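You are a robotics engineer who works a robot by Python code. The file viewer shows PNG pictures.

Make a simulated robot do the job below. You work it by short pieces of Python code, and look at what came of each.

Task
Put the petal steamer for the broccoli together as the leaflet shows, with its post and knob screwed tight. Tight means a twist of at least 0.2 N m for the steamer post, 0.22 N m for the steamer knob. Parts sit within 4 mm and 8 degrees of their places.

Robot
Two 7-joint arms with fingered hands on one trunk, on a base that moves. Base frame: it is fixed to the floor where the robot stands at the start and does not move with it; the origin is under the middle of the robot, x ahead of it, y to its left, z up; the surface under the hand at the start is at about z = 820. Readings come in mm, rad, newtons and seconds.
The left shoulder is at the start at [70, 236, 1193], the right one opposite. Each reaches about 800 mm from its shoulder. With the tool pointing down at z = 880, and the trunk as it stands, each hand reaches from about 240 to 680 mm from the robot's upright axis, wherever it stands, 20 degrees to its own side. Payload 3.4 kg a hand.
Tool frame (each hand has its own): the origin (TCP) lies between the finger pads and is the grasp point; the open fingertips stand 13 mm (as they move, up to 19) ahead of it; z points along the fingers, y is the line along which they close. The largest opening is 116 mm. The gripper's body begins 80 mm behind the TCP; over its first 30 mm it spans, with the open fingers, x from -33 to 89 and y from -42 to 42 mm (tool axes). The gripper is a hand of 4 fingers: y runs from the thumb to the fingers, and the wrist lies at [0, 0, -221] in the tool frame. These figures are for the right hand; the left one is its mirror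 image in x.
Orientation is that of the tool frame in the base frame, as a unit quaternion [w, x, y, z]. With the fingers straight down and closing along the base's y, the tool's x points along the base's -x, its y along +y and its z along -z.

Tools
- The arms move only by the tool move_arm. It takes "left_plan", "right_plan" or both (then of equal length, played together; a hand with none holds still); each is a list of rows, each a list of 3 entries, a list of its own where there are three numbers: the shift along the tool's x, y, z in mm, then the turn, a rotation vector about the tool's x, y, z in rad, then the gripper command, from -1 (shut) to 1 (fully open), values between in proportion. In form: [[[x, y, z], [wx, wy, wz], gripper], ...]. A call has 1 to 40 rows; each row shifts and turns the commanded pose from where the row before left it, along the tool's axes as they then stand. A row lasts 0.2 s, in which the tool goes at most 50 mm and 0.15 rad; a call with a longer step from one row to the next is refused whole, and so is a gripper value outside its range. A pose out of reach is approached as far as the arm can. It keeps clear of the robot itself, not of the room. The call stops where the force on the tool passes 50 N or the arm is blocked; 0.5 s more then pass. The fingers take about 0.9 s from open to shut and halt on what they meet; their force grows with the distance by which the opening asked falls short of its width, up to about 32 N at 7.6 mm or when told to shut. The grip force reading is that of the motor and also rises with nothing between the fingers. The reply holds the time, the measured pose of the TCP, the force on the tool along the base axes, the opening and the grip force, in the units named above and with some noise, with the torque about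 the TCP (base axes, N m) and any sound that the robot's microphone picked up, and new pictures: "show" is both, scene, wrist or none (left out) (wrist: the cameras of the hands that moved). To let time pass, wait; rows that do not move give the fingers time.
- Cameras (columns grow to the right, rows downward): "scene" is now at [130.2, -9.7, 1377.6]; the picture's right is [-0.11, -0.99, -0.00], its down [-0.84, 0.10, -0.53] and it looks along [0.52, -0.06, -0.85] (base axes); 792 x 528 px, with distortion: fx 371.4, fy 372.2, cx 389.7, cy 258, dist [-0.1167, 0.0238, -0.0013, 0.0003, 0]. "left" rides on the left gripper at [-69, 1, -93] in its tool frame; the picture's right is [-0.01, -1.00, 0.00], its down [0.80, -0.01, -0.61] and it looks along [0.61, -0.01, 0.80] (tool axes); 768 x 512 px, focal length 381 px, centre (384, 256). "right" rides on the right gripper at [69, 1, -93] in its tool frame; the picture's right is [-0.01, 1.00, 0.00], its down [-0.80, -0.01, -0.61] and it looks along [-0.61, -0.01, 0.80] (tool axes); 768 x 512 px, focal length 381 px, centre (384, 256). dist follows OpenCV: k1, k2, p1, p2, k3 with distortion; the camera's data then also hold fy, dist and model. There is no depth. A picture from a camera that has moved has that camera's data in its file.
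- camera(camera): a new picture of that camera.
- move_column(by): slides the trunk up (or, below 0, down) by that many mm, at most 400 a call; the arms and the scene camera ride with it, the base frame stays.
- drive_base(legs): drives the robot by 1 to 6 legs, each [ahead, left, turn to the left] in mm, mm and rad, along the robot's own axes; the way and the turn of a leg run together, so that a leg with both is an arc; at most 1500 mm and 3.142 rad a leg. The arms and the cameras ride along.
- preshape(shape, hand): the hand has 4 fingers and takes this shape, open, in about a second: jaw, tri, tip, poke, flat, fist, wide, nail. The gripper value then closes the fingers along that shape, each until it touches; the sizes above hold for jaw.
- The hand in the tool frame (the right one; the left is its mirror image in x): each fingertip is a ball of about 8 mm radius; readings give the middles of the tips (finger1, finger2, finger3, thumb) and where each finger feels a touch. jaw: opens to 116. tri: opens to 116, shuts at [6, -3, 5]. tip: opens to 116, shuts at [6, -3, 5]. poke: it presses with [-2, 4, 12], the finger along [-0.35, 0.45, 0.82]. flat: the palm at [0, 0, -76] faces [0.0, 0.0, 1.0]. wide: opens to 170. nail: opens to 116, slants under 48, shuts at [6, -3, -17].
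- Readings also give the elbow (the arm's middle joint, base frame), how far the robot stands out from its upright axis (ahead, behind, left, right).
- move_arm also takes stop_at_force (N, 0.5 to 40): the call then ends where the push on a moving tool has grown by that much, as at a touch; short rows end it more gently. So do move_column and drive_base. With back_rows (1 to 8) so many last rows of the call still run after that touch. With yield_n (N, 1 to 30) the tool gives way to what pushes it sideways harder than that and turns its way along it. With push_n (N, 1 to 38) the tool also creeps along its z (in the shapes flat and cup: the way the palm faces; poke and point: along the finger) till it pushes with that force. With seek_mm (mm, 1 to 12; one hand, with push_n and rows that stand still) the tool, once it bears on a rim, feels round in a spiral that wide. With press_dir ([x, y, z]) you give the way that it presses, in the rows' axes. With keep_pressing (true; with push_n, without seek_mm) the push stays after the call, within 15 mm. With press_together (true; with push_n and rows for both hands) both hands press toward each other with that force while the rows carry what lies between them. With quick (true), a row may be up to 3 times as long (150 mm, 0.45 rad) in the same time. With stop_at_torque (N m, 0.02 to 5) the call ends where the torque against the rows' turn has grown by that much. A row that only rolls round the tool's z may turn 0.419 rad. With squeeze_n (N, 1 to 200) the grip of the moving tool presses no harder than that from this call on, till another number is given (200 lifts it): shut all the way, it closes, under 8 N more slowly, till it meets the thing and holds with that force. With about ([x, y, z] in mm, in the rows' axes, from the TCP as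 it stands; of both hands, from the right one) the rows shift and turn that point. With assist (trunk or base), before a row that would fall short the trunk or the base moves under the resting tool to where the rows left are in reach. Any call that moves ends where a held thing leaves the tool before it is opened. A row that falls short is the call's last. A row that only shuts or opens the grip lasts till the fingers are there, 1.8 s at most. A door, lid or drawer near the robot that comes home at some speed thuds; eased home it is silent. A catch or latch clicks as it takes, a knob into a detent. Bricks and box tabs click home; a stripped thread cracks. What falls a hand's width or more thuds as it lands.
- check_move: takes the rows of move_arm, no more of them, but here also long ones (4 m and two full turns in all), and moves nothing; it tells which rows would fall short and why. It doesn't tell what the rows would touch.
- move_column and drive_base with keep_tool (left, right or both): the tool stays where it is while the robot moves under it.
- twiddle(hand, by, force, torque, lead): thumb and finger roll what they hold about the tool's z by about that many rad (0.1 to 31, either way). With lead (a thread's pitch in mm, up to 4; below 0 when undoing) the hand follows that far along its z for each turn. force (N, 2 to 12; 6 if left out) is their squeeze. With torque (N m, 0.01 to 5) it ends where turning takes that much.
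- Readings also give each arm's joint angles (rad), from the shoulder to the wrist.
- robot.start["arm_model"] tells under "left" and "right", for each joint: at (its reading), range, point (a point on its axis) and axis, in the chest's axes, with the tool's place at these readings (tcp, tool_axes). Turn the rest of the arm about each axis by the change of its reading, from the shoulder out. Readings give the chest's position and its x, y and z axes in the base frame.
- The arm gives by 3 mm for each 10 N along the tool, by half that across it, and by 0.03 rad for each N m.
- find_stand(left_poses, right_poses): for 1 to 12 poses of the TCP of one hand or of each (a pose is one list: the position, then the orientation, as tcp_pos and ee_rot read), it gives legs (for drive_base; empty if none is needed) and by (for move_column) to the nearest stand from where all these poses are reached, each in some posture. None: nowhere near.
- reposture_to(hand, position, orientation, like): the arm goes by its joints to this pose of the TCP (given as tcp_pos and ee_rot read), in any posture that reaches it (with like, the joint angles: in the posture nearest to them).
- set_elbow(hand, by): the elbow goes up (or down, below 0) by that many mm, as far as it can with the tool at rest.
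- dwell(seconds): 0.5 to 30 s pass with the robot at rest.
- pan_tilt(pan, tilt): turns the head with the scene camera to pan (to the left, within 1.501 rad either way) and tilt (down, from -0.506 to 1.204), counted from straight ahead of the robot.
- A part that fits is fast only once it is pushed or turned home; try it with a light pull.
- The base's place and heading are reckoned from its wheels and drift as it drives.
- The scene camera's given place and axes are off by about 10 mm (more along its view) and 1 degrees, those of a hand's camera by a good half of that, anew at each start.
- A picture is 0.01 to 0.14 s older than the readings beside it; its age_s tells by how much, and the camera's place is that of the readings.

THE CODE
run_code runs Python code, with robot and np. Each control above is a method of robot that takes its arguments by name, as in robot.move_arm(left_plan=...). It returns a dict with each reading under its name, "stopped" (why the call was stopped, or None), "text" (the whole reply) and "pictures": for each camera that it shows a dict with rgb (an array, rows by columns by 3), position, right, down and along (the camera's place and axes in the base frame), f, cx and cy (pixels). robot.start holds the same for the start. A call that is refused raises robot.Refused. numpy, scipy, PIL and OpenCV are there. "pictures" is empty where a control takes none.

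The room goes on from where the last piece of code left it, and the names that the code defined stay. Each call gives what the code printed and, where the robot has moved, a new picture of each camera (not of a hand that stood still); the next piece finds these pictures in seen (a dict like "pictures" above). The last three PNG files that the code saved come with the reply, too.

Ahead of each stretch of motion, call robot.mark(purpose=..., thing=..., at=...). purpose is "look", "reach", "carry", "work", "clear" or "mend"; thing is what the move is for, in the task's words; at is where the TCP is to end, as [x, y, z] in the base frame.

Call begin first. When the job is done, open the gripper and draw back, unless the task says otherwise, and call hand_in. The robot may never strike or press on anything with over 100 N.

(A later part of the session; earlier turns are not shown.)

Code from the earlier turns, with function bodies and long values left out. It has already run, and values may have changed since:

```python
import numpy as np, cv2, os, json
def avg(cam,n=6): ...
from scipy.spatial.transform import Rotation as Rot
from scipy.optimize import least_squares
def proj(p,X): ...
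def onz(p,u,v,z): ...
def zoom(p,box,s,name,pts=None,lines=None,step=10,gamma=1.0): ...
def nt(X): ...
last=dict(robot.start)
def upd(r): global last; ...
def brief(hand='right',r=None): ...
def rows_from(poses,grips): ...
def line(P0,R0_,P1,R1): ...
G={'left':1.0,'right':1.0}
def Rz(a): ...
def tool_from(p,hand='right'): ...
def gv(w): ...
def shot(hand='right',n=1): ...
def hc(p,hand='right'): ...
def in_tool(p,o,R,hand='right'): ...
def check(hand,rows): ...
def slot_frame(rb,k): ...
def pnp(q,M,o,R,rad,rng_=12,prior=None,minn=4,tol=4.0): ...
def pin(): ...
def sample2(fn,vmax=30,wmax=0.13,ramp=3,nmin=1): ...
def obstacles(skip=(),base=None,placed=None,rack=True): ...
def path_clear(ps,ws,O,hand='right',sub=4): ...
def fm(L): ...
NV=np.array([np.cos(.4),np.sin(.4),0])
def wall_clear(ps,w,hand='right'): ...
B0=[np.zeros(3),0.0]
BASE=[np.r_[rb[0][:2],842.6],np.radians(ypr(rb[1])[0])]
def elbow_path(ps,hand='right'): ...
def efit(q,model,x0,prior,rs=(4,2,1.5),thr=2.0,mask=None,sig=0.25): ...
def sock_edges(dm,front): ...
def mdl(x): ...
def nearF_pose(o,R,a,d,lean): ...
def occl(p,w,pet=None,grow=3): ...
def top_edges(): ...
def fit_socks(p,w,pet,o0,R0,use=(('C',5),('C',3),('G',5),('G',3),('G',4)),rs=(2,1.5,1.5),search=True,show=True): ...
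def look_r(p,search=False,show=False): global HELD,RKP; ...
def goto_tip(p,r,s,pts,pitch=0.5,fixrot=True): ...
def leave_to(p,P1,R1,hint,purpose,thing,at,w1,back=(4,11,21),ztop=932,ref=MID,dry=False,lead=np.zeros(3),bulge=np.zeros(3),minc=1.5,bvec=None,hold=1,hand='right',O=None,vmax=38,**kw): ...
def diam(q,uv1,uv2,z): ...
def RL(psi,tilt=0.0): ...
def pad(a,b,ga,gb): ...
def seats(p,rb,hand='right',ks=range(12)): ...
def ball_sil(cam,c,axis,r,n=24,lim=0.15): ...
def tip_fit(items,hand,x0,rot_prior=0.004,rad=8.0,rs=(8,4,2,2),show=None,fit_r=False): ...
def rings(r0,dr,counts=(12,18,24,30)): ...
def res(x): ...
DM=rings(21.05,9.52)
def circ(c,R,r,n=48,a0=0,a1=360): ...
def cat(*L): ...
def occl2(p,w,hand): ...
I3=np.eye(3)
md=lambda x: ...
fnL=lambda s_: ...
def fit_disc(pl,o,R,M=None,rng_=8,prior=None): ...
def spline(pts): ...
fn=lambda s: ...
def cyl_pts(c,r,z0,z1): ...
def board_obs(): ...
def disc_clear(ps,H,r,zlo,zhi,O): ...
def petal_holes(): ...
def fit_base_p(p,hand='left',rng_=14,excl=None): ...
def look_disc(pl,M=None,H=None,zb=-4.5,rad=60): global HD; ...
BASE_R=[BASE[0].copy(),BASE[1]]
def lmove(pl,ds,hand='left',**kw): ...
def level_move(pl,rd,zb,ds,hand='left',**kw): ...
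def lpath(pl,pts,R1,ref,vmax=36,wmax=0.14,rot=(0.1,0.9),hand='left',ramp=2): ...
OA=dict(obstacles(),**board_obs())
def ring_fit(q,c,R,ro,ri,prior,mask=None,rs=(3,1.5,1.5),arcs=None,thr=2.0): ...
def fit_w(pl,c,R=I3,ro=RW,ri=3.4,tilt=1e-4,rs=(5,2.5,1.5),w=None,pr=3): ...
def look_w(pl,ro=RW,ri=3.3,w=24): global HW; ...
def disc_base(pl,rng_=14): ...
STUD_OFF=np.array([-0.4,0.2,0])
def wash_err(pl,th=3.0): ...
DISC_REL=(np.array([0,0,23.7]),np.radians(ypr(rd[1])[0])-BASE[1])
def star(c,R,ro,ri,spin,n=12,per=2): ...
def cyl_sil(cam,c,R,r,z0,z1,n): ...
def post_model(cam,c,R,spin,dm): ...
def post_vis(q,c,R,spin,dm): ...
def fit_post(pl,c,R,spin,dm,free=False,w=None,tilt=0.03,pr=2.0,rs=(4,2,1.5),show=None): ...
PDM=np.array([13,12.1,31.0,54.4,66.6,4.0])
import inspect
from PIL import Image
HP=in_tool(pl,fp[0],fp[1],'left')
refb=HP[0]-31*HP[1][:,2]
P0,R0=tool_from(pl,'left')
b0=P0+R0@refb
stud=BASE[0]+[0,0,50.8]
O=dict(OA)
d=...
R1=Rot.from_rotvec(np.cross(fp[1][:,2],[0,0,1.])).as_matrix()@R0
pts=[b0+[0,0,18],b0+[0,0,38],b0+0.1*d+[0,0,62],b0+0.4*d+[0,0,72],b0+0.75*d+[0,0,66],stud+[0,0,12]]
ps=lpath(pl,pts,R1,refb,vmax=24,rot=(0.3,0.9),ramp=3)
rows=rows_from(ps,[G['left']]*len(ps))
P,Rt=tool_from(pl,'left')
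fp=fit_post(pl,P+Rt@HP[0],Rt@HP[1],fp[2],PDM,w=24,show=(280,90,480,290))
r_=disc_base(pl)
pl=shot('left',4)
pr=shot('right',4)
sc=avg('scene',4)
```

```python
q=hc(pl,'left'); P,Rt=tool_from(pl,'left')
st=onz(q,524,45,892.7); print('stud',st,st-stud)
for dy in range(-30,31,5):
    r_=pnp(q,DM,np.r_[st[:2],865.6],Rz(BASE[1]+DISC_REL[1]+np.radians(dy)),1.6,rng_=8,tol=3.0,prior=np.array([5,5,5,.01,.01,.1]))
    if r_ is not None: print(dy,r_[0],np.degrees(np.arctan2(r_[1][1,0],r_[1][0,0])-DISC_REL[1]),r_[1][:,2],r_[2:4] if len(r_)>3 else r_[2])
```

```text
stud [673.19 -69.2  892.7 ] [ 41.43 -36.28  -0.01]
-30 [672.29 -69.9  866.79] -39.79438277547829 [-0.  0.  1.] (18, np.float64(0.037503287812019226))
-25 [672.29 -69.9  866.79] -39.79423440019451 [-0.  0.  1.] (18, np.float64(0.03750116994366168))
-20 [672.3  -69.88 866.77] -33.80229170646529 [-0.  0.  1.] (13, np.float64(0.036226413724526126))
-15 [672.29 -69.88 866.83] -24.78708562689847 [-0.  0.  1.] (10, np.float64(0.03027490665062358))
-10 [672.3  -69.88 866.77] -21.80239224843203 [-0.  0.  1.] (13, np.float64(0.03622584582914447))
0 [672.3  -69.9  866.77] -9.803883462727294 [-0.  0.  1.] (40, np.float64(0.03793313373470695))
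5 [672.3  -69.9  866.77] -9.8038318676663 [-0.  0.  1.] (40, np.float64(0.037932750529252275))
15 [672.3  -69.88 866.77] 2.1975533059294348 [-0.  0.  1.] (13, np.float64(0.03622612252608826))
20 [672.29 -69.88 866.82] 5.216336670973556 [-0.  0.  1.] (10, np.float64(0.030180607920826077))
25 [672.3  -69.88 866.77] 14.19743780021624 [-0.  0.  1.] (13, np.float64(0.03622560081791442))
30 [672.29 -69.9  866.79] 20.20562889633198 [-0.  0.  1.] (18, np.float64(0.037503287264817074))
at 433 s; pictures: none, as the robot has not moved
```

```python
BASE_OLD=[BASE[0].copy(),BASE[1]]
BASE=[np.array([672.3,-69.9,866.77-23.7]),np.radians(-9.8)]
print(fit_base_p(pl))
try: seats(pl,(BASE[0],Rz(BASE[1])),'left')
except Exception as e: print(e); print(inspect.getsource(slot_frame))
# post: pinch point and swing
pin=np.array([-18.6,-0.4,4.0])
best=[]
for th in np.arange(-75,-20,2.0):
    Rr=Rot.from_rotvec([0,np.radians(-th),0]).as_matrix()
    ax=Rr@np.array([0,0,-1.]); c=pin+ax*8
    X=P+(Rt@np.array([c,c+ax*54.4,c-ax*31]).T).T
    print(th,ax.round(2),proj(q,X).round(0).tolist())
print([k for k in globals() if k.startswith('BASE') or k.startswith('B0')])
```

```text
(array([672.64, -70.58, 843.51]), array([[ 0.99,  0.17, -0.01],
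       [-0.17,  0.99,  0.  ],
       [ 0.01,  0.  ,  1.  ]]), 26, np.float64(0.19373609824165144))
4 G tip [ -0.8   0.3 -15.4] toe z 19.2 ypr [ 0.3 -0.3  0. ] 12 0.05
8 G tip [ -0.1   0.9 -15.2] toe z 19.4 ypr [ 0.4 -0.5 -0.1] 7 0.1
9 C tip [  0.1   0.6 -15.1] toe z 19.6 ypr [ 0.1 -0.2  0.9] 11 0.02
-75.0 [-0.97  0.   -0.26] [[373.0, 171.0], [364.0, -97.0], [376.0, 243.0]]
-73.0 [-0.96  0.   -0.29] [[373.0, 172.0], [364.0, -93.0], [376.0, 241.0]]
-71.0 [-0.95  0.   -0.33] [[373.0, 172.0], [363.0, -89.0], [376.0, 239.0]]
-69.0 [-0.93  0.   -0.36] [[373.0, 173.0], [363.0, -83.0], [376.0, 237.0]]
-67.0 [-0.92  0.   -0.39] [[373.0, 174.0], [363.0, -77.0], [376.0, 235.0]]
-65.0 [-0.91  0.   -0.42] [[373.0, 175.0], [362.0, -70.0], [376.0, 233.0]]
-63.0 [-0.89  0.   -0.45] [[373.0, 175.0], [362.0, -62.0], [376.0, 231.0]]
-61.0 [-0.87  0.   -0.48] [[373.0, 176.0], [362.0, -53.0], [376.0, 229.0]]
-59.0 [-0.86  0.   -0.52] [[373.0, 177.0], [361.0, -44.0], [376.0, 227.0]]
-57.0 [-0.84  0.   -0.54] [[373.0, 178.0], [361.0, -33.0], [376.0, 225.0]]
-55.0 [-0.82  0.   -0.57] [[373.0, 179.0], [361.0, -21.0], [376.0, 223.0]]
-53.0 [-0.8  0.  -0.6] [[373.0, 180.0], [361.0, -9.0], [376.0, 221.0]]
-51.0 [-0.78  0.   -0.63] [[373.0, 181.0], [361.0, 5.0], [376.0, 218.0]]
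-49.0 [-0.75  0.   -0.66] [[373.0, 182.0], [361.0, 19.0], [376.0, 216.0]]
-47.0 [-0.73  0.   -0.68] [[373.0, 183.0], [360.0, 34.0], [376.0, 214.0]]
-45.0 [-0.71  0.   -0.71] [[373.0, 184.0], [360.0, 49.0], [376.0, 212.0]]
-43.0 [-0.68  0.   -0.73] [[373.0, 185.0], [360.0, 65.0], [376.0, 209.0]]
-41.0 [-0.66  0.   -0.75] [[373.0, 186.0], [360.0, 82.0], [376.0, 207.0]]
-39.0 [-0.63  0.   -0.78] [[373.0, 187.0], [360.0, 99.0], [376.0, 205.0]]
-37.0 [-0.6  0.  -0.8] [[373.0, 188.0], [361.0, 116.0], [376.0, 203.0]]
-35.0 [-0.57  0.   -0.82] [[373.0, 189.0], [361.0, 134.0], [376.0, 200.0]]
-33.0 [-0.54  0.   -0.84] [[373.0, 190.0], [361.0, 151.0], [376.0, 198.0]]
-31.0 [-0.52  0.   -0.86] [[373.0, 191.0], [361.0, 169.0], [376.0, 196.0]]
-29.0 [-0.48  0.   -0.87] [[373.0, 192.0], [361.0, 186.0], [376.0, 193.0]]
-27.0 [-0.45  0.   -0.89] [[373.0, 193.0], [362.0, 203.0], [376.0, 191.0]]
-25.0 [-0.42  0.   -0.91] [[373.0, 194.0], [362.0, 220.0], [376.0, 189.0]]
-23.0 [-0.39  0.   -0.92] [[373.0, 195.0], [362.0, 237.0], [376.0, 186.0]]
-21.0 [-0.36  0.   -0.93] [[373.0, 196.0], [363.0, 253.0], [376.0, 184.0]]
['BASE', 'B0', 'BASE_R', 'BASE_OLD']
at 433 s; pictures: none, as the robot has not moved
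```

```python
print(B0,BASE_R)
zoom(pl,(310,130,450,290),6,'a.png',gamma=0.55)
zoom(sc,(350,265,395,310),16,'b.png',gamma=0.8,step=5)
zoom(pl,(340,0,460,200),4,'c.png',gamma=0.7)
```

```text
[array([0., 0., 0.]), 0.0] [array([628.48, -32.72, 842.6 ]), np.float64(-0.21911680888532062)]
at 433 s; pictures: a.png, b.png, c.png
```

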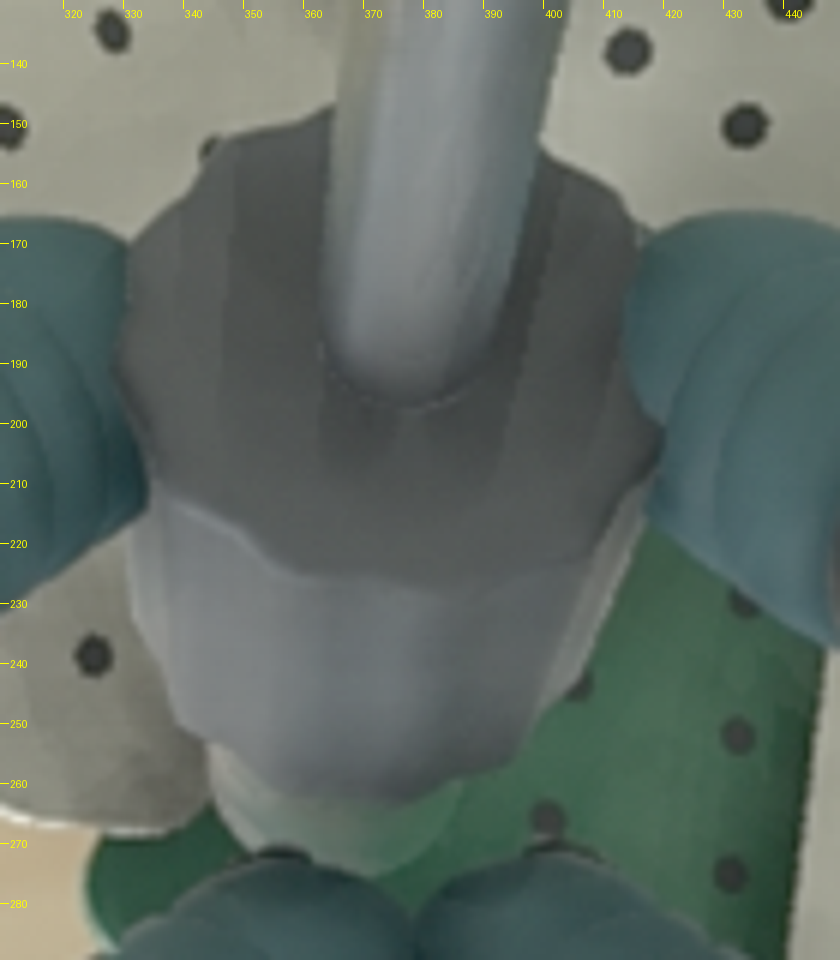

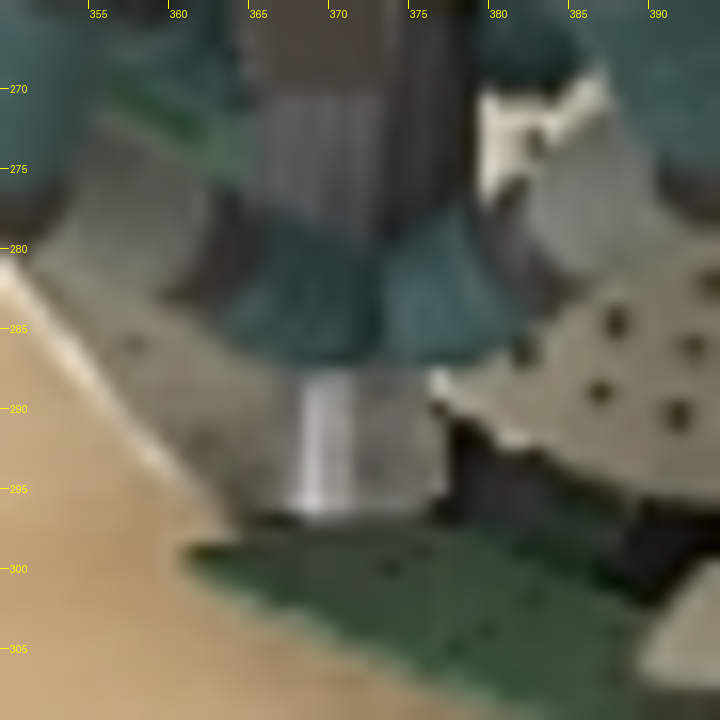

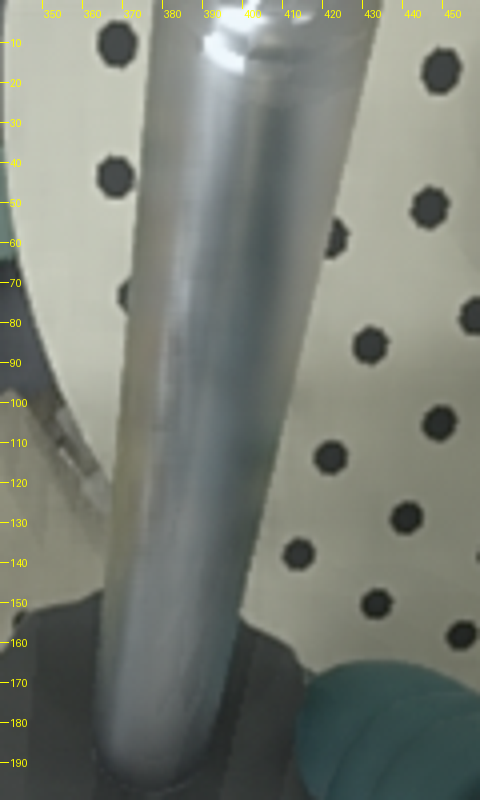

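```python
def post_model2(cam,c,R,spin,dm,h1=45):
    ro,ri,L,rr,rs,Ls=dm; v=R.T@(cam-c); az=np.degrees(np.arctan2(v[1],v[0])); ax=R[:,2]
    parts=[star(c,R,ro,ri,spin),star(c-L*ax,R,ro,ri,spin),circ(c,R,rr,9,az-70,az+70),cyl_sil(cam,c,R,rr,3,h1,14),circ(c-Ls*ax,R,rs,15,az-75,az+75)]
    return cat(*parts)
def fit_post2(pl,c,R,spin,dm,pr=2.0,tilt=0.05,dpr=None,rs=(5,3,2,1.5),show=None,h1=45,w=24,name='a.png'):
    q=hc(pl,'left'); mk=occl2(pl,w,'left'); X,D=post_model2(q['position'],c,R,spin,dm,h1)
    v=R.T@(q['position']-c); v=v[:2]/np.linalg.norm(v[:2]); x=(X-c)@R; cs=(x[:,:2]@v)/np.maximum(np.linalg.norm(x[:,:2],axis=1),1e-6); vis=np.ones(len(X),bool)
    vis[:48]=cs[:48]>-0.8; vis[48:96]=cs[48:96]>0.5
    def md(x):
        X,D=post_model2(q['position'],c+x[:3],Rot.from_rotvec(R[:,:2]@x[3:5]).as_matrix()@R,spin+x[5],dm+x[6:],h1); return X[vis],D[vis]
    x,n_,rms,uv=efit(q,md,np.zeros(12),np.r_[[pr]*3,tilt,tilt,0.1,[1e-4]*6 if dpr is None else dpr],rs=rs,mask=mk,thr=1.2)
    if show: zoom(pl,show,4,name,gamma=0.6,pts=proj(q,md(x)[0]))
    return c+x[:3],Rot.from_rotvec(R[:,:2]@x[3:5]).as_matrix()@R,spin+x[5],dm+x[6:],n_,rms
# coarse by hand-picked points
def f(x):
    ax=np.array([-np.sin(x[3]),np.sin(x[4]),-np.cos(x[3])]); ax/=np.linalg.norm(ax); c=x[:3]
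    Wd=lambda X:P+Rt@X
    u=proj(q,np.array([Wd(c),Wd(c-31*ax)]))
    r=list(u[0]-[376.5,184])+list((u[1]-[368,229])*0.3)
    Rr=np.c_[np.cross([0,1,0],ax)/np.linalg.norm(np.cross([0,1,0],ax)),np.zeros(3),ax]; Rr[:,1]=np.cross(ax,Rr[:,0])
    X,_=cyl_sil(q['position'],Wd(c),Rt@Rr,4,0,54,30); uv=proj(q,X); L=[uv[:30],uv[30:]]; L.sort(key=lambda a:a[:,0].mean())
    for a,pts_ in zip(L,[[(364,170),(369.5,100),(376,20)],[(395.5,170),(410.5,100),(429,20)]]):
        pf=np.polyfit(a[:,1],a[:,0],1); r+=[np.polyval(pf,v)-u_ for u_,v in pts_]
    r+=list((c-8*ax-pin)*0.5)
    return np.array(r)
s=least_squares(f,np.r_[pin+8*np.array([-.77,0,-.64]),0.87,0.1]); print(s.x,np.degrees(s.x[3:]),s.fun.round(1))
x=s.x; ax=np.array([-np.sin(x[3]),np.sin(x[4]),-np.cos(x[3])]); ax/=np.linalg.norm(ax)
Rr=np.c_[np.cross([0,1,0],ax)/np.linalg.norm(np.cross([0,1,0],ax)),np.zeros(3),ax]; Rr[:,1]=np.cross(ax,Rr[:,0])
res=[]
for sp in np.arange(0,np.pi/6,np.pi/36):
    r_=fit_post2(pl,P+Rt@x[:3],Rt@Rr,sp,np.array([13,12.1,31,4,9,55.]),dpr=[.2,.3,2,.1,1.5,6]); res.append(r_); print(round(sp,2),in_tool(pl,r_[0],r_[1],'left')[0],(Rt.T@r_[1])[:,2],r_[2:])
r_=min(res,key=lambda r:r[5]); fq=fit_post2(pl,*r_[:4],dpr=[.2,.3,2,.1,1.5,6],show=(290,0,470,290)); print(fq)
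```

```text
[-23.57  -1.42  -0.35   1.01  -0.1 ] [57.75 -5.74] [ 0.5 -0.1  0.6  0.3 -0.6 -0.2  0.  -0.3  0.4 -0.   0.9 -0.1 -0.1]
0.0 [-23.08  -1.41  -0.13] [-0.84 -0.1  -0.53] (np.float64(-0.06062986493689278), array([12.56, 13.22, 28.98,  4.04,  8.84, 56.34]), 83, 0.5384778853688246)
0.09 [-23.71  -1.41  -1.52] [-0.84 -0.1  -0.53] (np.float64(0.17021606399154782), array([13.07, 12.24, 27.98,  4.  ,  8.66, 54.76]), 85, 0.4606813176348227)
0.17 [-23.68  -1.4   -1.49] [-0.84 -0.1  -0.53] (np.float64(0.1700337616627393), array([13.08, 12.24, 28.05,  3.99,  8.68, 54.91]), 83, 0.5069917127937403)
0.26 [-23.67  -1.41  -1.44] [-0.84 -0.1  -0.53] (np.float64(0.17142538446682865), array([13.08, 12.23, 28.43,  3.99,  8.72, 55.51]), 82, 0.46617400766054384)
0.35 [-23.05  -1.38  -0.22] [-0.84 -0.1  -0.53] (np.float64(0.41396028925563283), array([12.55, 13.08, 29.14,  4.04,  8.86, 56.55]), 83, 0.561755413470639)
0.44 [-23.01  -1.39  -0.16] [-0.84 -0.1  -0.53] (np.float64(0.42932343278739427), array([12.47, 13.22, 28.72,  4.04,  8.87, 55.82]), 85, 0.5133358175432314)
(array([636.08, -32.53, 933.27]), array([[ 0.49, -0.17,  0.85],
       [ 0.14,  0.98,  0.12],
       [-0.86,  0.06,  0.51]]), np.float64(0.1692815261313735), array([13.07, 12.25, 27.92,  4.  ,  8.66, 54.71]), 86, 0.4923097644645426)
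at 433 s; pictures: a.png
```

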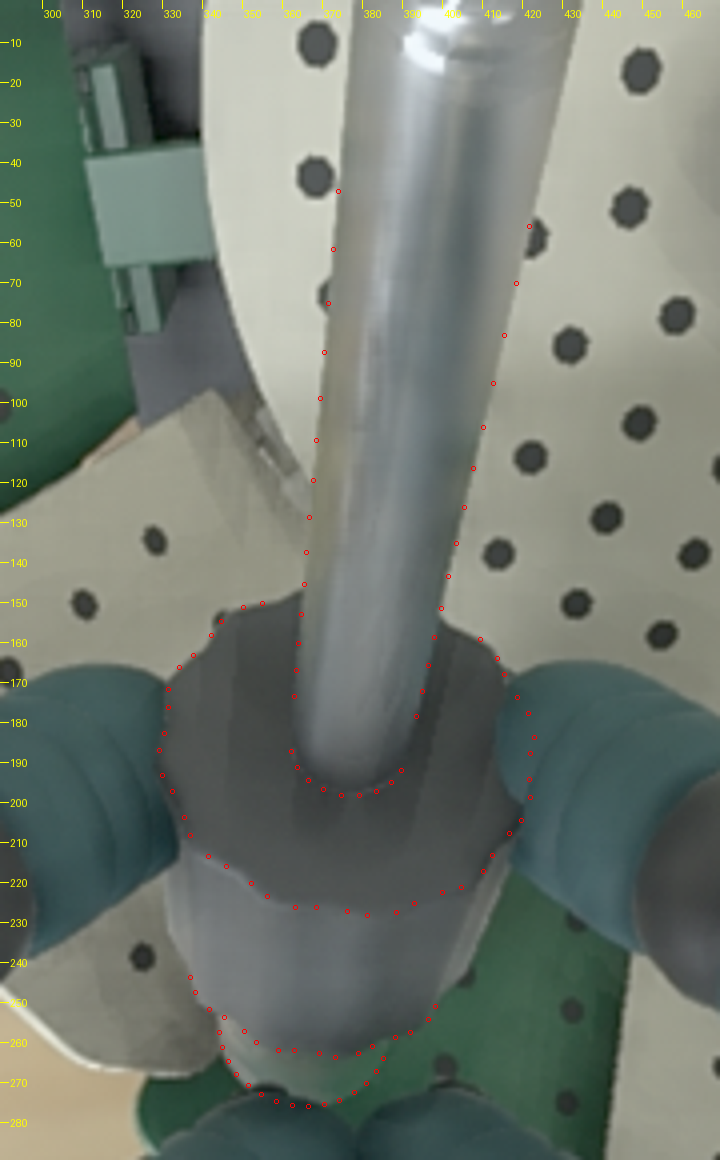

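```python
HP=in_tool(pl,fq[0],fq[1],'left'); PD2=fq[3].copy(); spin=fq[2]
refb=HP[0]-55*HP[1][:,2]; print('bottom in tool',refb)
P0,R0=tool_from(pl,'left'); b0=P0+R0@refb; print(b0)
O=obstacles(rack=False); O['leaf']=OA['leaf']; O['broc']=OA['broc']
stud=BASE[0]+[0,0,50.8]
# distance of shank from petals now
def shank_pts(P,R,H):
    c=P+R@H[0]; Rp=R@H[1]; return np.concatenate([circ(c-L*Rp[:,2],Rp,r,16)[0] for L,r in ((57,8.7),(48,8.7),(38,8.7),(28,13))])
def shank_clear(ps,H,O):
    best={}
    for i in range(len(ps)-1):
        for s in (0,.5,1):
            X=shank_pts(*line(*ps[i],*ps[i+1])(s),H)
            for nm,Y in O.items():
                d=np.linalg.norm(X[:,None]-Y[None],axis=2).min()
                if nm not in best or d<best[nm][0]: best[nm]=(round(float(d),1),i+s)
    return sorted([(v[0],k,v[1]) for k,v in best.items()])[:4]
print(shank_clear([(P0,R0)]*2,HP,O))
a=fq[1][:,2]; k=np.cross(a,[0,0,1.]); Rup=Rot.from_rotvec(k/np.linalg.norm(k)*np.arccos(a[2])).as_matrix()
for dpsi in (0,-15,-30,15):
    R1=Rz(np.radians(dpsi))@Rup@R0
    d=stud-b0; d[2]=0
    ps=lpath(pl,[b0+0.1*d+[0,0,7],b0+0.45*d+[0,0,13],b0+0.85*d+[0,0,7],stud+[0,0,11]],R1,refb,vmax=20,wmax=0.12,rot=(0.03,0.97),ramp=2)
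    rows=rows_from(ps,[G['left']]*len(ps)); c=robot.check_move(left_plan=rows)
    print(dpsi,len(rows),c['text'][:200]); print(path_clear(ps,24,O,'left'),shank_clear(ps[1:],HP,O),wall_clear(ps,24,'left'))
```

```text
bottom in tool [22.68  4.21 27.46]
[589.19 -39.03 905.28]
[(4.5, 'P5', 1), (10.9, 'P6', 1), (32.7, 'P7', 0), (40.9, 'sock', 0)]
0 12 every row is in reach
left fingertips at the last pose, as now bent (base frame): [[672.0, -52.0, 952.0], [652.0, -71.0, 923.0], [655.0, -83.0, 924.0], [679.0, -84.0, 955.0]]
[(np.float64(8.4), 'P5', 'f2.nail', np.float64(0.0)), (np.float64(16.8), 'P6', 'f2.nail', np.float64(0.0)), (np.float64(26.7), 'stud', 'f2.nail', np.float64(12.0)), (np.float64(29.7), 'P7', 'f3.nail', np.float64(0.0)), (np.float64(33.2), 'P4', 'f1.tip', np.float64(0.0))] [(10.5, 'P5', 0), (14.5, 'stud', 11), (17.0, 'P6', 0), (34.3, 'P7', 0)] 90.6
-15 12 left hand would fall short: row 10, 11 (row 10: joint 3, 5 at its end (1 is at the shoulder); short by 3.0 mm and 0.07 rad; another posture of the arm reaches the last pose; with assist the robot look
[(np.float64(8.4), 'P5', 'f2.nail', np.float64(0.0)), (np.float64(16.8), 'P6', 'f2.nail', np.float64(0.0)), (np.float64(26.5), 'stud', 'f2.nail', np.float64(12.0)), (np.float64(29.7), 'P7', 'f3.nail', np.float64(0.0)), (np.float64(33.2), 'P4', 'f1.tip', np.float64(0.0))] [(10.6, 'P5', 0), (14.4, 'stud', 11), (17.1, 'P6', 0), (34.3, 'P7', 0)] 90.6
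-30 13 left hand would fall short: row 11, 12 (row 11: joint 5 at its end (1 is at the shoulder); short by 6.0 mm and 0.105 rad; another posture of the arm reaches the last pose; with assist the robot looks 
[(np.float64(8.4), 'P5', 'f2.nail', np.float64(0.0)), (np.float64(16.8), 'P6', 'f2.nail', np.float64(0.0)), (np.float64(26.3), 'stud', 'f2.nail', np.float64(13.0)), (np.float64(29.7), 'P7', 'f3.nail', np.float64(0.0)), (np.float64(33.2), 'P4', 'f1.tip', np.float64(0.0))] [(10.5, 'P5', 0), (14.5, 'stud', 12), (17.0, 'P6', 0), (34.3, 'P7', 0)] 90.3
15 12 every row is in reach
left fingertips at the last pose, as now bent (base frame): [[668.0, -53.0, 952.0], [653.0, -76.0, 923.0], [660.0, -88.0, 924.0], [683.0, -82.0, 955.0]]
[(np.float64(8.4), 'P5', 'f2.nail', np.float64(0.0)), (np.float64(16.8), 'P6', 'f2.nail', np.float64(0.0)), (np.float64(26.5), 'stud', 'f2.nail', np.float64(12.0)), (np.float64(29.7), 'P7', 'f3.nail', np.float64(0.0)), (np.float64(33.2), 'P4', 'f1.tip', np.float64(0.0))] [(10.6, 'P5', 0), (14.5, 'stud', 11), (17.1, 'P6', 0), (34.3, 'P7', 0)] 90.6
at 433 s; pictures: scene
```

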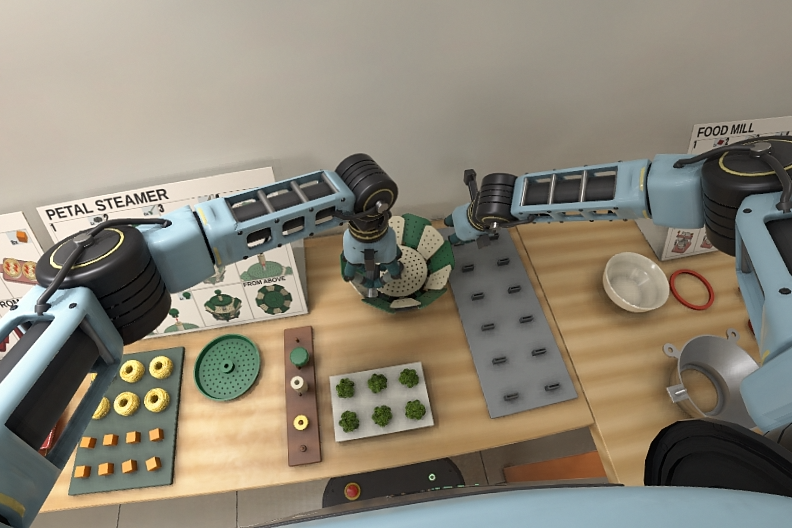

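```python
print([j['range'] for j in robot.start['arm_model']['left']['joints']] if 'joints' in robot.start['arm_model']['left'] else robot.start['arm_model']['left'])
for dpsi in (0,10,20,30):
    R1=Rz(np.radians(dpsi))@Rup@R0
    ps=lpath(pl,[b0+0.1*d+[0,0,7],b0+0.45*d+[0,0,13],b0+0.85*d+[0,0,7],stud+[0,0,11]],R1,refb,vmax=20,wmax=0.12,rot=(0.03,0.97),ramp=2)
    qq,zs=elbow_path(ps,'left'); print(dpsi,qq,zs[-1],nt(ps[-1][0]-221*R1[:,2]))
Pr,Rr=tool_from(pr,'right'); print(nt(Pr),Rr)
yr=Rr[:,1]
sp=spline([Pr,Pr+12*yr+[0,0,4],Pr+35*yr+[0,0,25]-10*NV,Pr+75*yr+[0,0,80]-50*NV,Pr+90*yr+[0,0,105]-80*NV])
psr=sample2(lambda s:(sp(s),Rr),vmax=24,ramp=2); print(len(psr),[nt(p).round() for p,_ in psr])
n=len(psr)-1; wsr=[0,0,0,0]+[116]*(n-4)
print(path_clear(psr,wsr,O,'right'),wall_clear(psr,116,'right')); print(check('right',rows_from(psr,[gv(w) for w in wsr]))[:200]); print(elbow_path(psr,'right'))
```

```text
{'at': [1.75475, 0.44349, -1.51634, 1.31266, -1.44374, 1.74027, -0.68609], 'range': [[-1.15192, 2.96706], [-0.40143, 2.56563], [-2.56563, 2.56563], [0.03491, 2.51327], [-2.86234, 2.86234], [-2.00713, 2.00713], [-3.00197, 3.00197]], 'point': [[66.7, 170.0, 0.2], [66.7, 236.9, 0.1], [139.5, 272.1, 13.9], [321.3, 328.4, 49.7], [403.4, 272.8, 70.1], [532.2, 115.5, 105.6], [532.4, 115.4, 50.6]], 'axis': [[0.0, -1.0, 0.0006], [-0.1856, 0.0006, 0.9826], [-0.8876, -0.4291, -0.1674], [0.2083, -0.0497, -0.9768], [-0.6238, 0.7624, -0.1718], [0.7736, 0.6336, 0.003], [-0.0044, 0.0006, 1.0]], 'slides': [False, False, False, False, False, False, False], 'tcp': [533.2, 115.3, -115.9], 'tool_axes': [[-1.0, -0.0001, -0.0044], [-0.0001, 1.0, -0.0006], [0.0044, -0.0006, -1.0]]}
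0 [ 1.48 -0.16 -2.4   1.54 -2.86  1.15  0.85] [ 415.  -70. 1279.] [ 399.14 -277.21 1055.43]
10 [ 1.3  -0.13 -2.21  1.43 -2.86  1.32  0.7 ] [ 405.  -67. 1237.] [ 393.57 -311.45 1055.43]
20 [ 1.19 -0.2  -2.1   1.28 -2.85  1.44  0.66] [ 390.  -85. 1213.] [ 394.02 -346.13 1055.43]
30 [ 1.12 -0.31 -2.06  1.08 -2.78  1.52  0.67] [ 373. -115. 1203.] [ 400.49 -380.2  1055.43]
[ 647.25 -474.34  886.49] [[ 0.82  0.42  0.39]
 [ 0.38 -0.91  0.18]
 [ 0.43 -0.   -0.91]]
10 [array([ 647., -474.,  886.]), array([ 648., -482.,  889.]), array([ 644., -495.,  897.]), array([ 638., -511.,  913.]), array([ 629., -525.,  930.]), array([ 617., -536.,  946.]), array([ 603., -547.,  963.]), array([ 588., -557.,  978.]), array([ 576., -562.,  987.]), array([ 570., -564.,  991.])]
[(np.float64(-9.0), 'P10', 'f3.prox', np.float64(0.0)), (np.float64(0.8), 'P11', 'f3.prox', np.float64(0.0)), (np.float64(26.2), 'P0', 'th.prox', np.float64(0.0)), (np.float64(39.2), 'P9', 'f3.prox', np.float64(0.0)), (np.float64(53.9), 'sock', 'f3.prox', np.float64(0.0))] 41.5
every row is in reach
right fingertips at the last pose, as now bent (base frame): [[764.0, -294.0, 995.0], [733.0, -308.0, 979.0], [728.0, -298.0, 979.0], [758.0, -284.0, 995.0]]
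(array([ 1.7 ,  1.25, -2.15,  1.98, -2.11,  0.83, -0.65]), array([[ 367., -634., 1271.],
       [ 365., -638., 1273.],
       [ 358., -649., 1280.],
       [ 347., -664., 1290.],
       [ 333., -680., 1300.],
       [ 316., -694., 1309.],
       [ 298., -708., 1316.],
       [ 277., -720., 1321.],
       [ 263., -727., 1323.],
       [ 255., -731., 1323.]]))
at 433 s; pictures: scene
```

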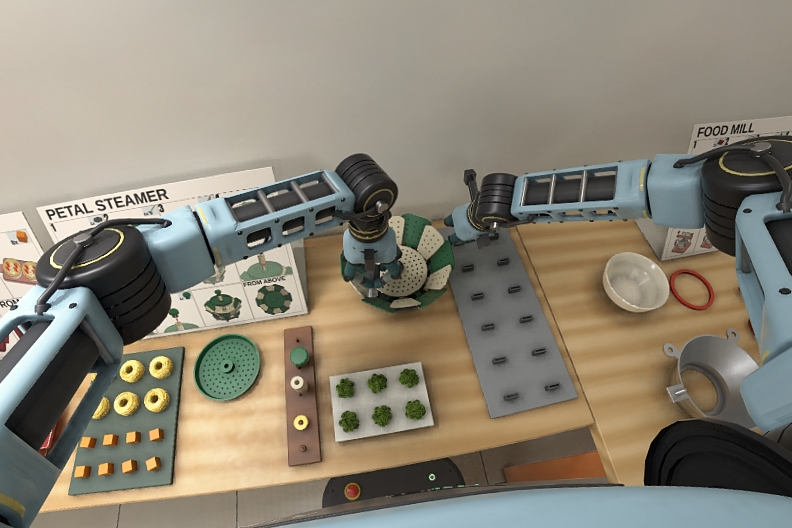

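```python
R1=Rz(np.radians(20))@Rup@R0
ps=lpath(pl,[b0+0.1*d+[0,0,7],b0+0.45*d+[0,0,14],b0+0.85*d+[0,0,9],stud+[0,0,13]],R1,refb,vmax=18,wmax=0.11,rot=(0.03,0.97),ramp=2)
rows=rows_from(ps,[G['left']]*len(ps)); G['right']=1.0
rr=rows_from(psr,[gv(w) for w in wsr]); rr+=[[[0,0,0],[0,0,0],1.0]]*(len(rows)-len(rr))
t=robot.check_move(left_plan=rows,right_plan=rr)['text']; print(len(rows),t[:100],fm(path_clear(ps,24,O,'left')))
assert 'short' not in t
robot.mark(purpose='mend',thing='steamer post',at=ps[-1][0].tolist())
upd(robot.move_arm(left_plan=rows,right_plan=rr)); brief('left'); brief('right'); shot('left'); pl=shot('left',3)
P,Rt=tool_from(pl,'left')
fq=fit_post2(pl,P+Rt@HP[0],Rt@HP[1],spin,PD2,show=(290,0,470,290)); print(fq,in_tool(pl,fq[0],fq[1],'left'))
r_=disc_base(pl); print(r_)
```

```text
13 every row is in reach
left fingertips at the last pose, as now bent (base frame): [[666.0, -54.0, 95 [(8.4, 'P5', 'f2.nail', 0.0), (16.8, 'P6', 'f2.nail', 0.0), (27.9, 'stud', 'f2.nail', 13.0), (29.7, 'P7', 'f3.nail', 0.0), (33.2, 'P4', 'f1.tip', 0.0)]
t 437.1 stop None P [663.7, -75.5, 940.0] F [-0.1, 1.1, -0.6] T [0.0, 0.01, 0.0] open 18.6 gf 10.2
   q [1.21, -0.197, -2.117, 1.292, -2.819, 1.442, 0.668] chest [168.9, -191.9, 1327.5] ['left_touch: [[-18.5, 12.1, 4.5], -, -, [-19.4, -13.0, 4.5]]']
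t 437.1 stop None P [745.8, -297.8, 993.6] F [0.4, 0.2, -0.5] T [-0.02, -0.01, -0.01] open 115.7 gf 0.1
   q [1.705, 1.253, -2.154, 1.99, -2.115, 0.84, -0.637] chest [168.9, -191.9, 1327.5] ['left_touch: [[-18.5, 12.1, 4.5], -, -, [-19.4, -13.0, 4.5]]']
(array([673.55, -67.33, 963.01]), array([[ 0.85, -0.53, -0.02],
       [ 0.53,  0.85, -0.01],
       [ 0.02,  0.  ,  1.  ]]), np.float64(0.16428522150905137), array([13.07, 12.25, 27.92,  4.  ,  8.66, 54.71]), 91, 0.4067261681997215) (array([-23.62,  -1.26,  -1.66]), array([[-0.55, -0.09, -0.83],
       [-0.  ,  0.99, -0.1 ],
       [ 0.83, -0.05, -0.55]]))
(array([670.73, -68.7 , 867.6 ]), array([[ 1.  , -0.01,  0.  ],
       [ 0.01,  1.  ,  0.  ],
       [-0.  , -0.  ,  1.  ]]), 35, np.float64(0.03588582815017743))
at 437 s; pictures: scene, right, left, a.png
```

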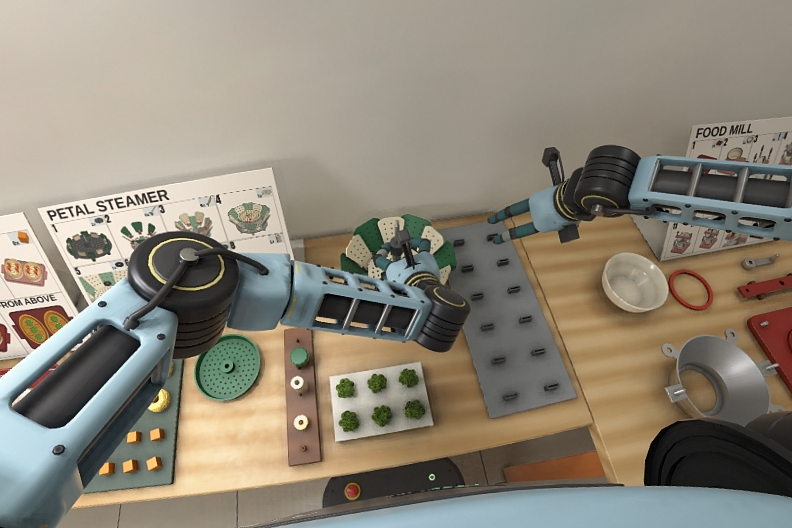

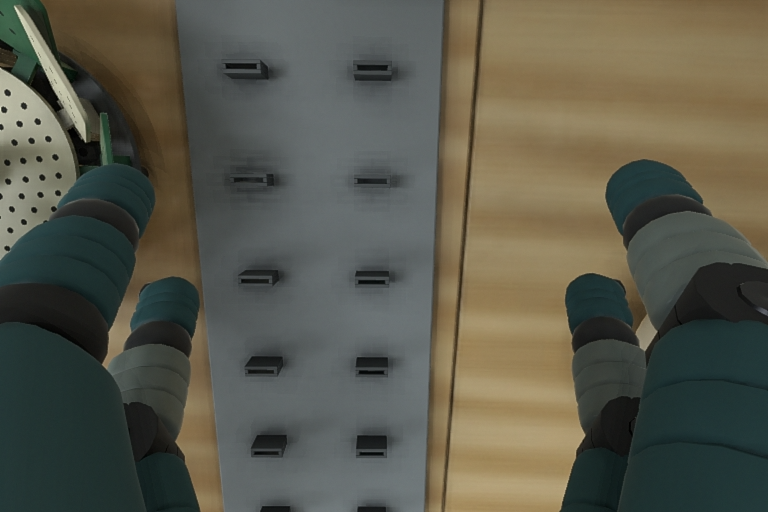

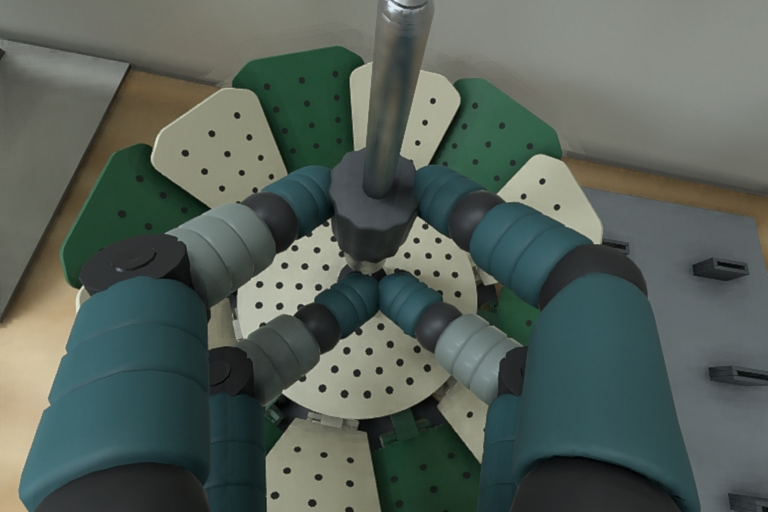

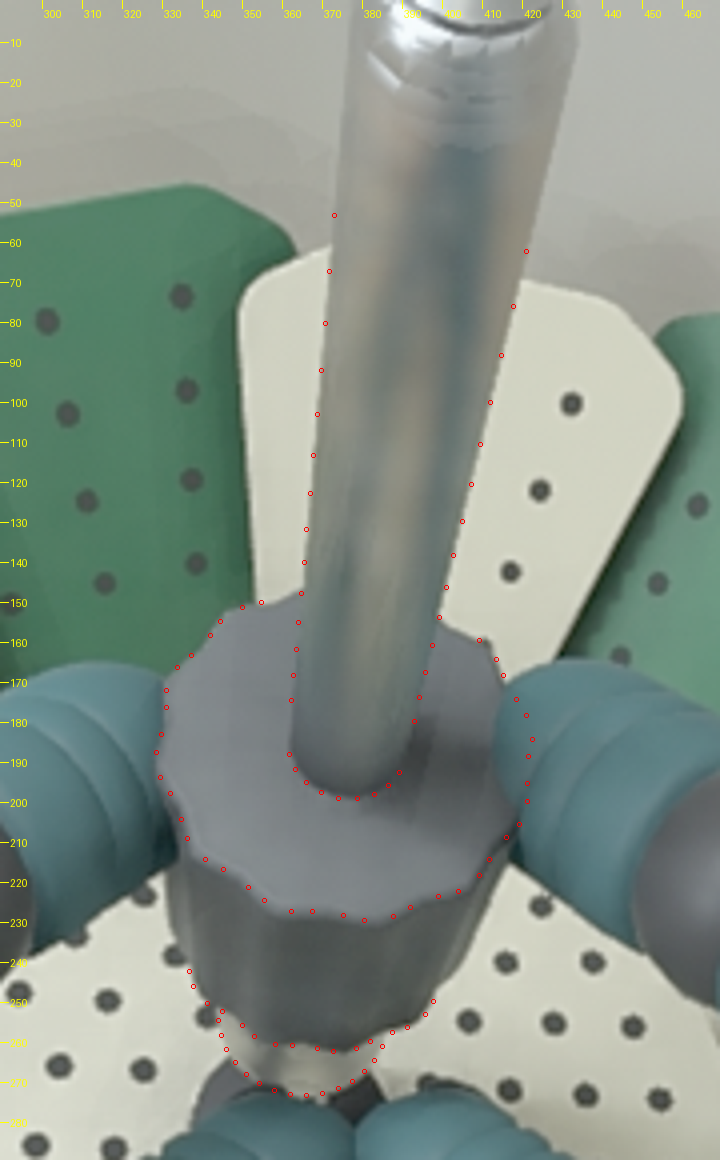

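```python
pl=shot('left',6); P,Rt=tool_from(pl,'left'); q=hc(pl,'left')
r_=disc_base(pl); print(r_[0],r_[1][:,2]*1000,r_[2:])
BASE=[r_[0]-[0,0,23.7],np.arctan2(r_[1][1,0],r_[1][0,0])-DISC_REL[1]]; print(BASE)
seats(pl,(BASE[0],Rz(BASE[1])),'left')
def post_model2(cam,c,R,spin,dm,h1=45):
    ro,ri,L,rr,rs,Ls=dm; v=R.T@(cam-c); az=np.degrees(np.arctan2(v[1],v[0])); ax=R[:,2]
    parts=[star(c,R,ro,ri,spin),star(c-L*ax,R,ro,ri,spin),circ(c,R,rr,9,az-70,az+70),cyl_sil(cam,c,R,rr,3,h1,20),circ(c-Ls*ax,R,rs,19,az-85,az+85)]
    return cat(*parts)
for dpr in ([1e-4]*6,[1e-4,.3,2,1e-4,1.5,6],[1e-4,.3,2,.1,1.5,6]):
    f_=fit_post2(pl,fq[0],fq[1],fq[2],PD2,dpr=dpr,h1=48,rs=(2,1.5,1.2)); b=f_[0]-f_[3][5]*f_[1][:,2]
    print(f_[0],f_[1][:,2]*1000,f_[3:],'bottom-stud',b-(r_[0]+[0,0,26.9]+STUD_OFF))
c,Rp=f_[:2]; v=Rp.T@(q['position']-c); az=np.degrees(np.arctan2(v[1],v[0]))
zoom(pl,(360,0,450,70),8,'a.png',gamma=0.8,pts=proj(q,np.r_[circ(c+54.4*Rp[:,2],Rp,3,16)[0],circ(c+54.4*Rp[:,2],Rp,4,24)[0]]))
zoom(pl,(325,235,405,295),10,'b.png',gamma=0.6,pts=proj(q,np.r_[circ(c-f_[3][5]*Rp[:,2],Rp,f_[3][4],24)[0],circ(r_[0]+[0,0,13.8],I3,12.8,36)[0]]))
sc=avg('scene',3); zoom(sc,(275,320,325,400),8,'c.png')
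```

```text
[670.73 -68.7  867.6 ] [   1.27    1.12 1000.  ] (35, np.float64(0.03590656296532394))
[array([670.73, -68.7 , 843.9 ]), np.float64(-0.17027361565198676)]
0 G tip [  0.5   0.3 -15.6] toe z 19.0 ypr [ 0.6 -1.   0.2] 10 0.08
2 G tip [ -0.7   0.4 -15.4] toe z 19.2 ypr [ 0.5 -0.5  0.1] 11 0.05
3 C tip [ -0.8   0.4 -15.6] toe z 19.1 ypr [ 0.3 -0.3 -0.1] 10 0.03
7 C tip [ -0.1   0.8 -15.2] toe z 19.5 ypr [ 0.4 -0.3 -0.1] 8 0.03
8 G tip [  0.2   0.8 -14.9] toe z 19.7 ypr [ 0.4 -0.3 -0.2] 6 0.05
[673.56 -67.32 962.99] [-17.15 -12.06 999.78] (array([13.07, 12.25, 27.92,  4.  ,  8.66, 54.71]), 106, 0.3962935177482789) bottom-stud [ 4.17  1.84 13.79]
[673.98 -67.14 962.21] [-35.02 -19.56 999.2 ] (array([13.07, 12.38, 29.72,  4.  ,  8.89, 59.06]), 106, 0.35235432983844056) bottom-stud [5.72 2.52 8.69]
[673.73 -67.25 962.64] [-38.81 -21.36 999.02] (array([13.07, 12.27, 29.88,  3.96,  8.9 , 59.44]), 106, 0.33737762296551466) bottom-stud [5.71 2.52 8.77]
at 437 s; pictures: a.png, b.png, c.png
```

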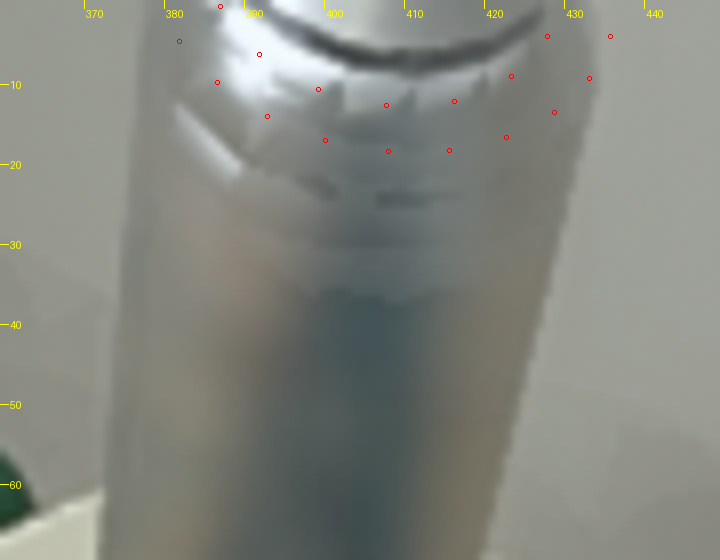

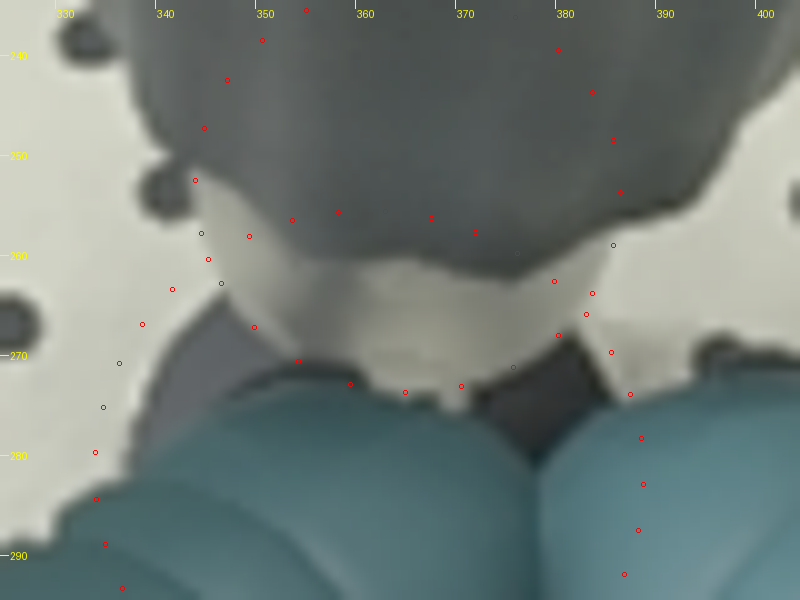

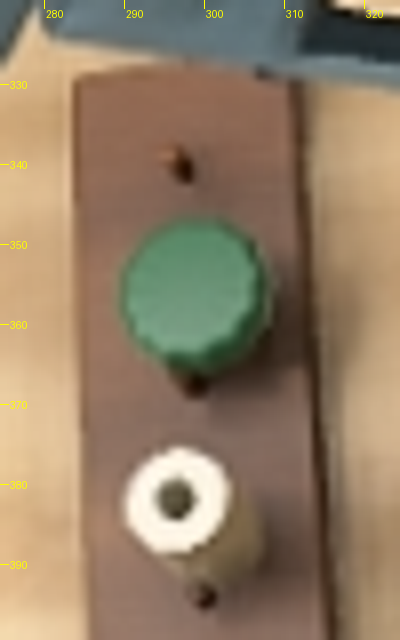

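```python
PD2=np.array([13.05,12.3,30,4,8.95,59.6])
def look_post(pl,h1=48,show=None,rs=(3,2,1.5,1.2),**kw):
    global HP,fq,spin,BASE,rdisc
    P,Rt=tool_from(pl,'left'); fq=fit_post2(pl,P+Rt@HP[0],Rt@HP[1],spin,PD2,h1=h1,rs=rs,show=show,**kw); spin=fq[2]; HP=in_tool(pl,fq[0],fq[1],'left')
    rdisc=disc_base(pl); b=fq[0]-PD2[5]*fq[1][:,2]
    BASE=[rdisc[0]-[0,0,23.7],np.arctan2(rdisc[1][1,0],rdisc[1][0,0])-DISC_REL[1]]
    e=b-(rdisc[0]+[0,0,26.9]+STUD_OFF)
    print('post in tool',HP[0].round(2),HP[1][:,2].round(3),'tilt deg',np.degrees(fq[1][:2,2]).round(2),fq[4],round(fq[5],2),'| bottom-stud',e.round(2),'base',BASE[0].round(1),round(np.degrees(BASE[1]),2),rdisc[2])
    return e
HP=in_tool(pl,f_[0],f_[1],'left'); spin=f_[2]
e=look_post(pl)
dd=-e+[0,0,4.0]
robot.mark(purpose='carry',thing='steamer post',at=(P+dd).tolist())
pl=level_move(pl,(fq[0],fq[1]),-PD2[5],[dd*[.5,.5,.3],dd*[.5,.5,.7]])
e=look_post(pl,show=(290,0,470,290))
```

```text
post in tool [-23.22  -1.25  -0.92] [-0.82 -0.1  -0.57] tilt deg [-2.17 -1.2 ] 106 0.35 | bottom-stud [5.87 2.59 8.24] base [670.7 -68.7 843.9] -9.76 35
t 438.1 stop None P [660.0, -77.7, 937.4] F [-0.9, -0.8, -0.1] T [0.0, 0.01, 0.0] open 18.6 gf 9.8
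   q [1.208, -0.188, -2.105, 1.306, -2.794, 1.431, 0.654] chest [169.0, -192.0, 1327.5] ['left_touch: [[-17.9, 12.5, 3.5], -, -, [-18.9, -12.2, 4.0]]']
post in tool [-23.18  -1.26  -0.85] [-0.82 -0.1  -0.57] tilt deg [-0.24 -0.31] 105 0.35 | bottom-stud [0.18 0.16 3.78] base [671.  -70.8 842.2] -9.82 29
at 438 s; pictures: scene, left, a.png
```

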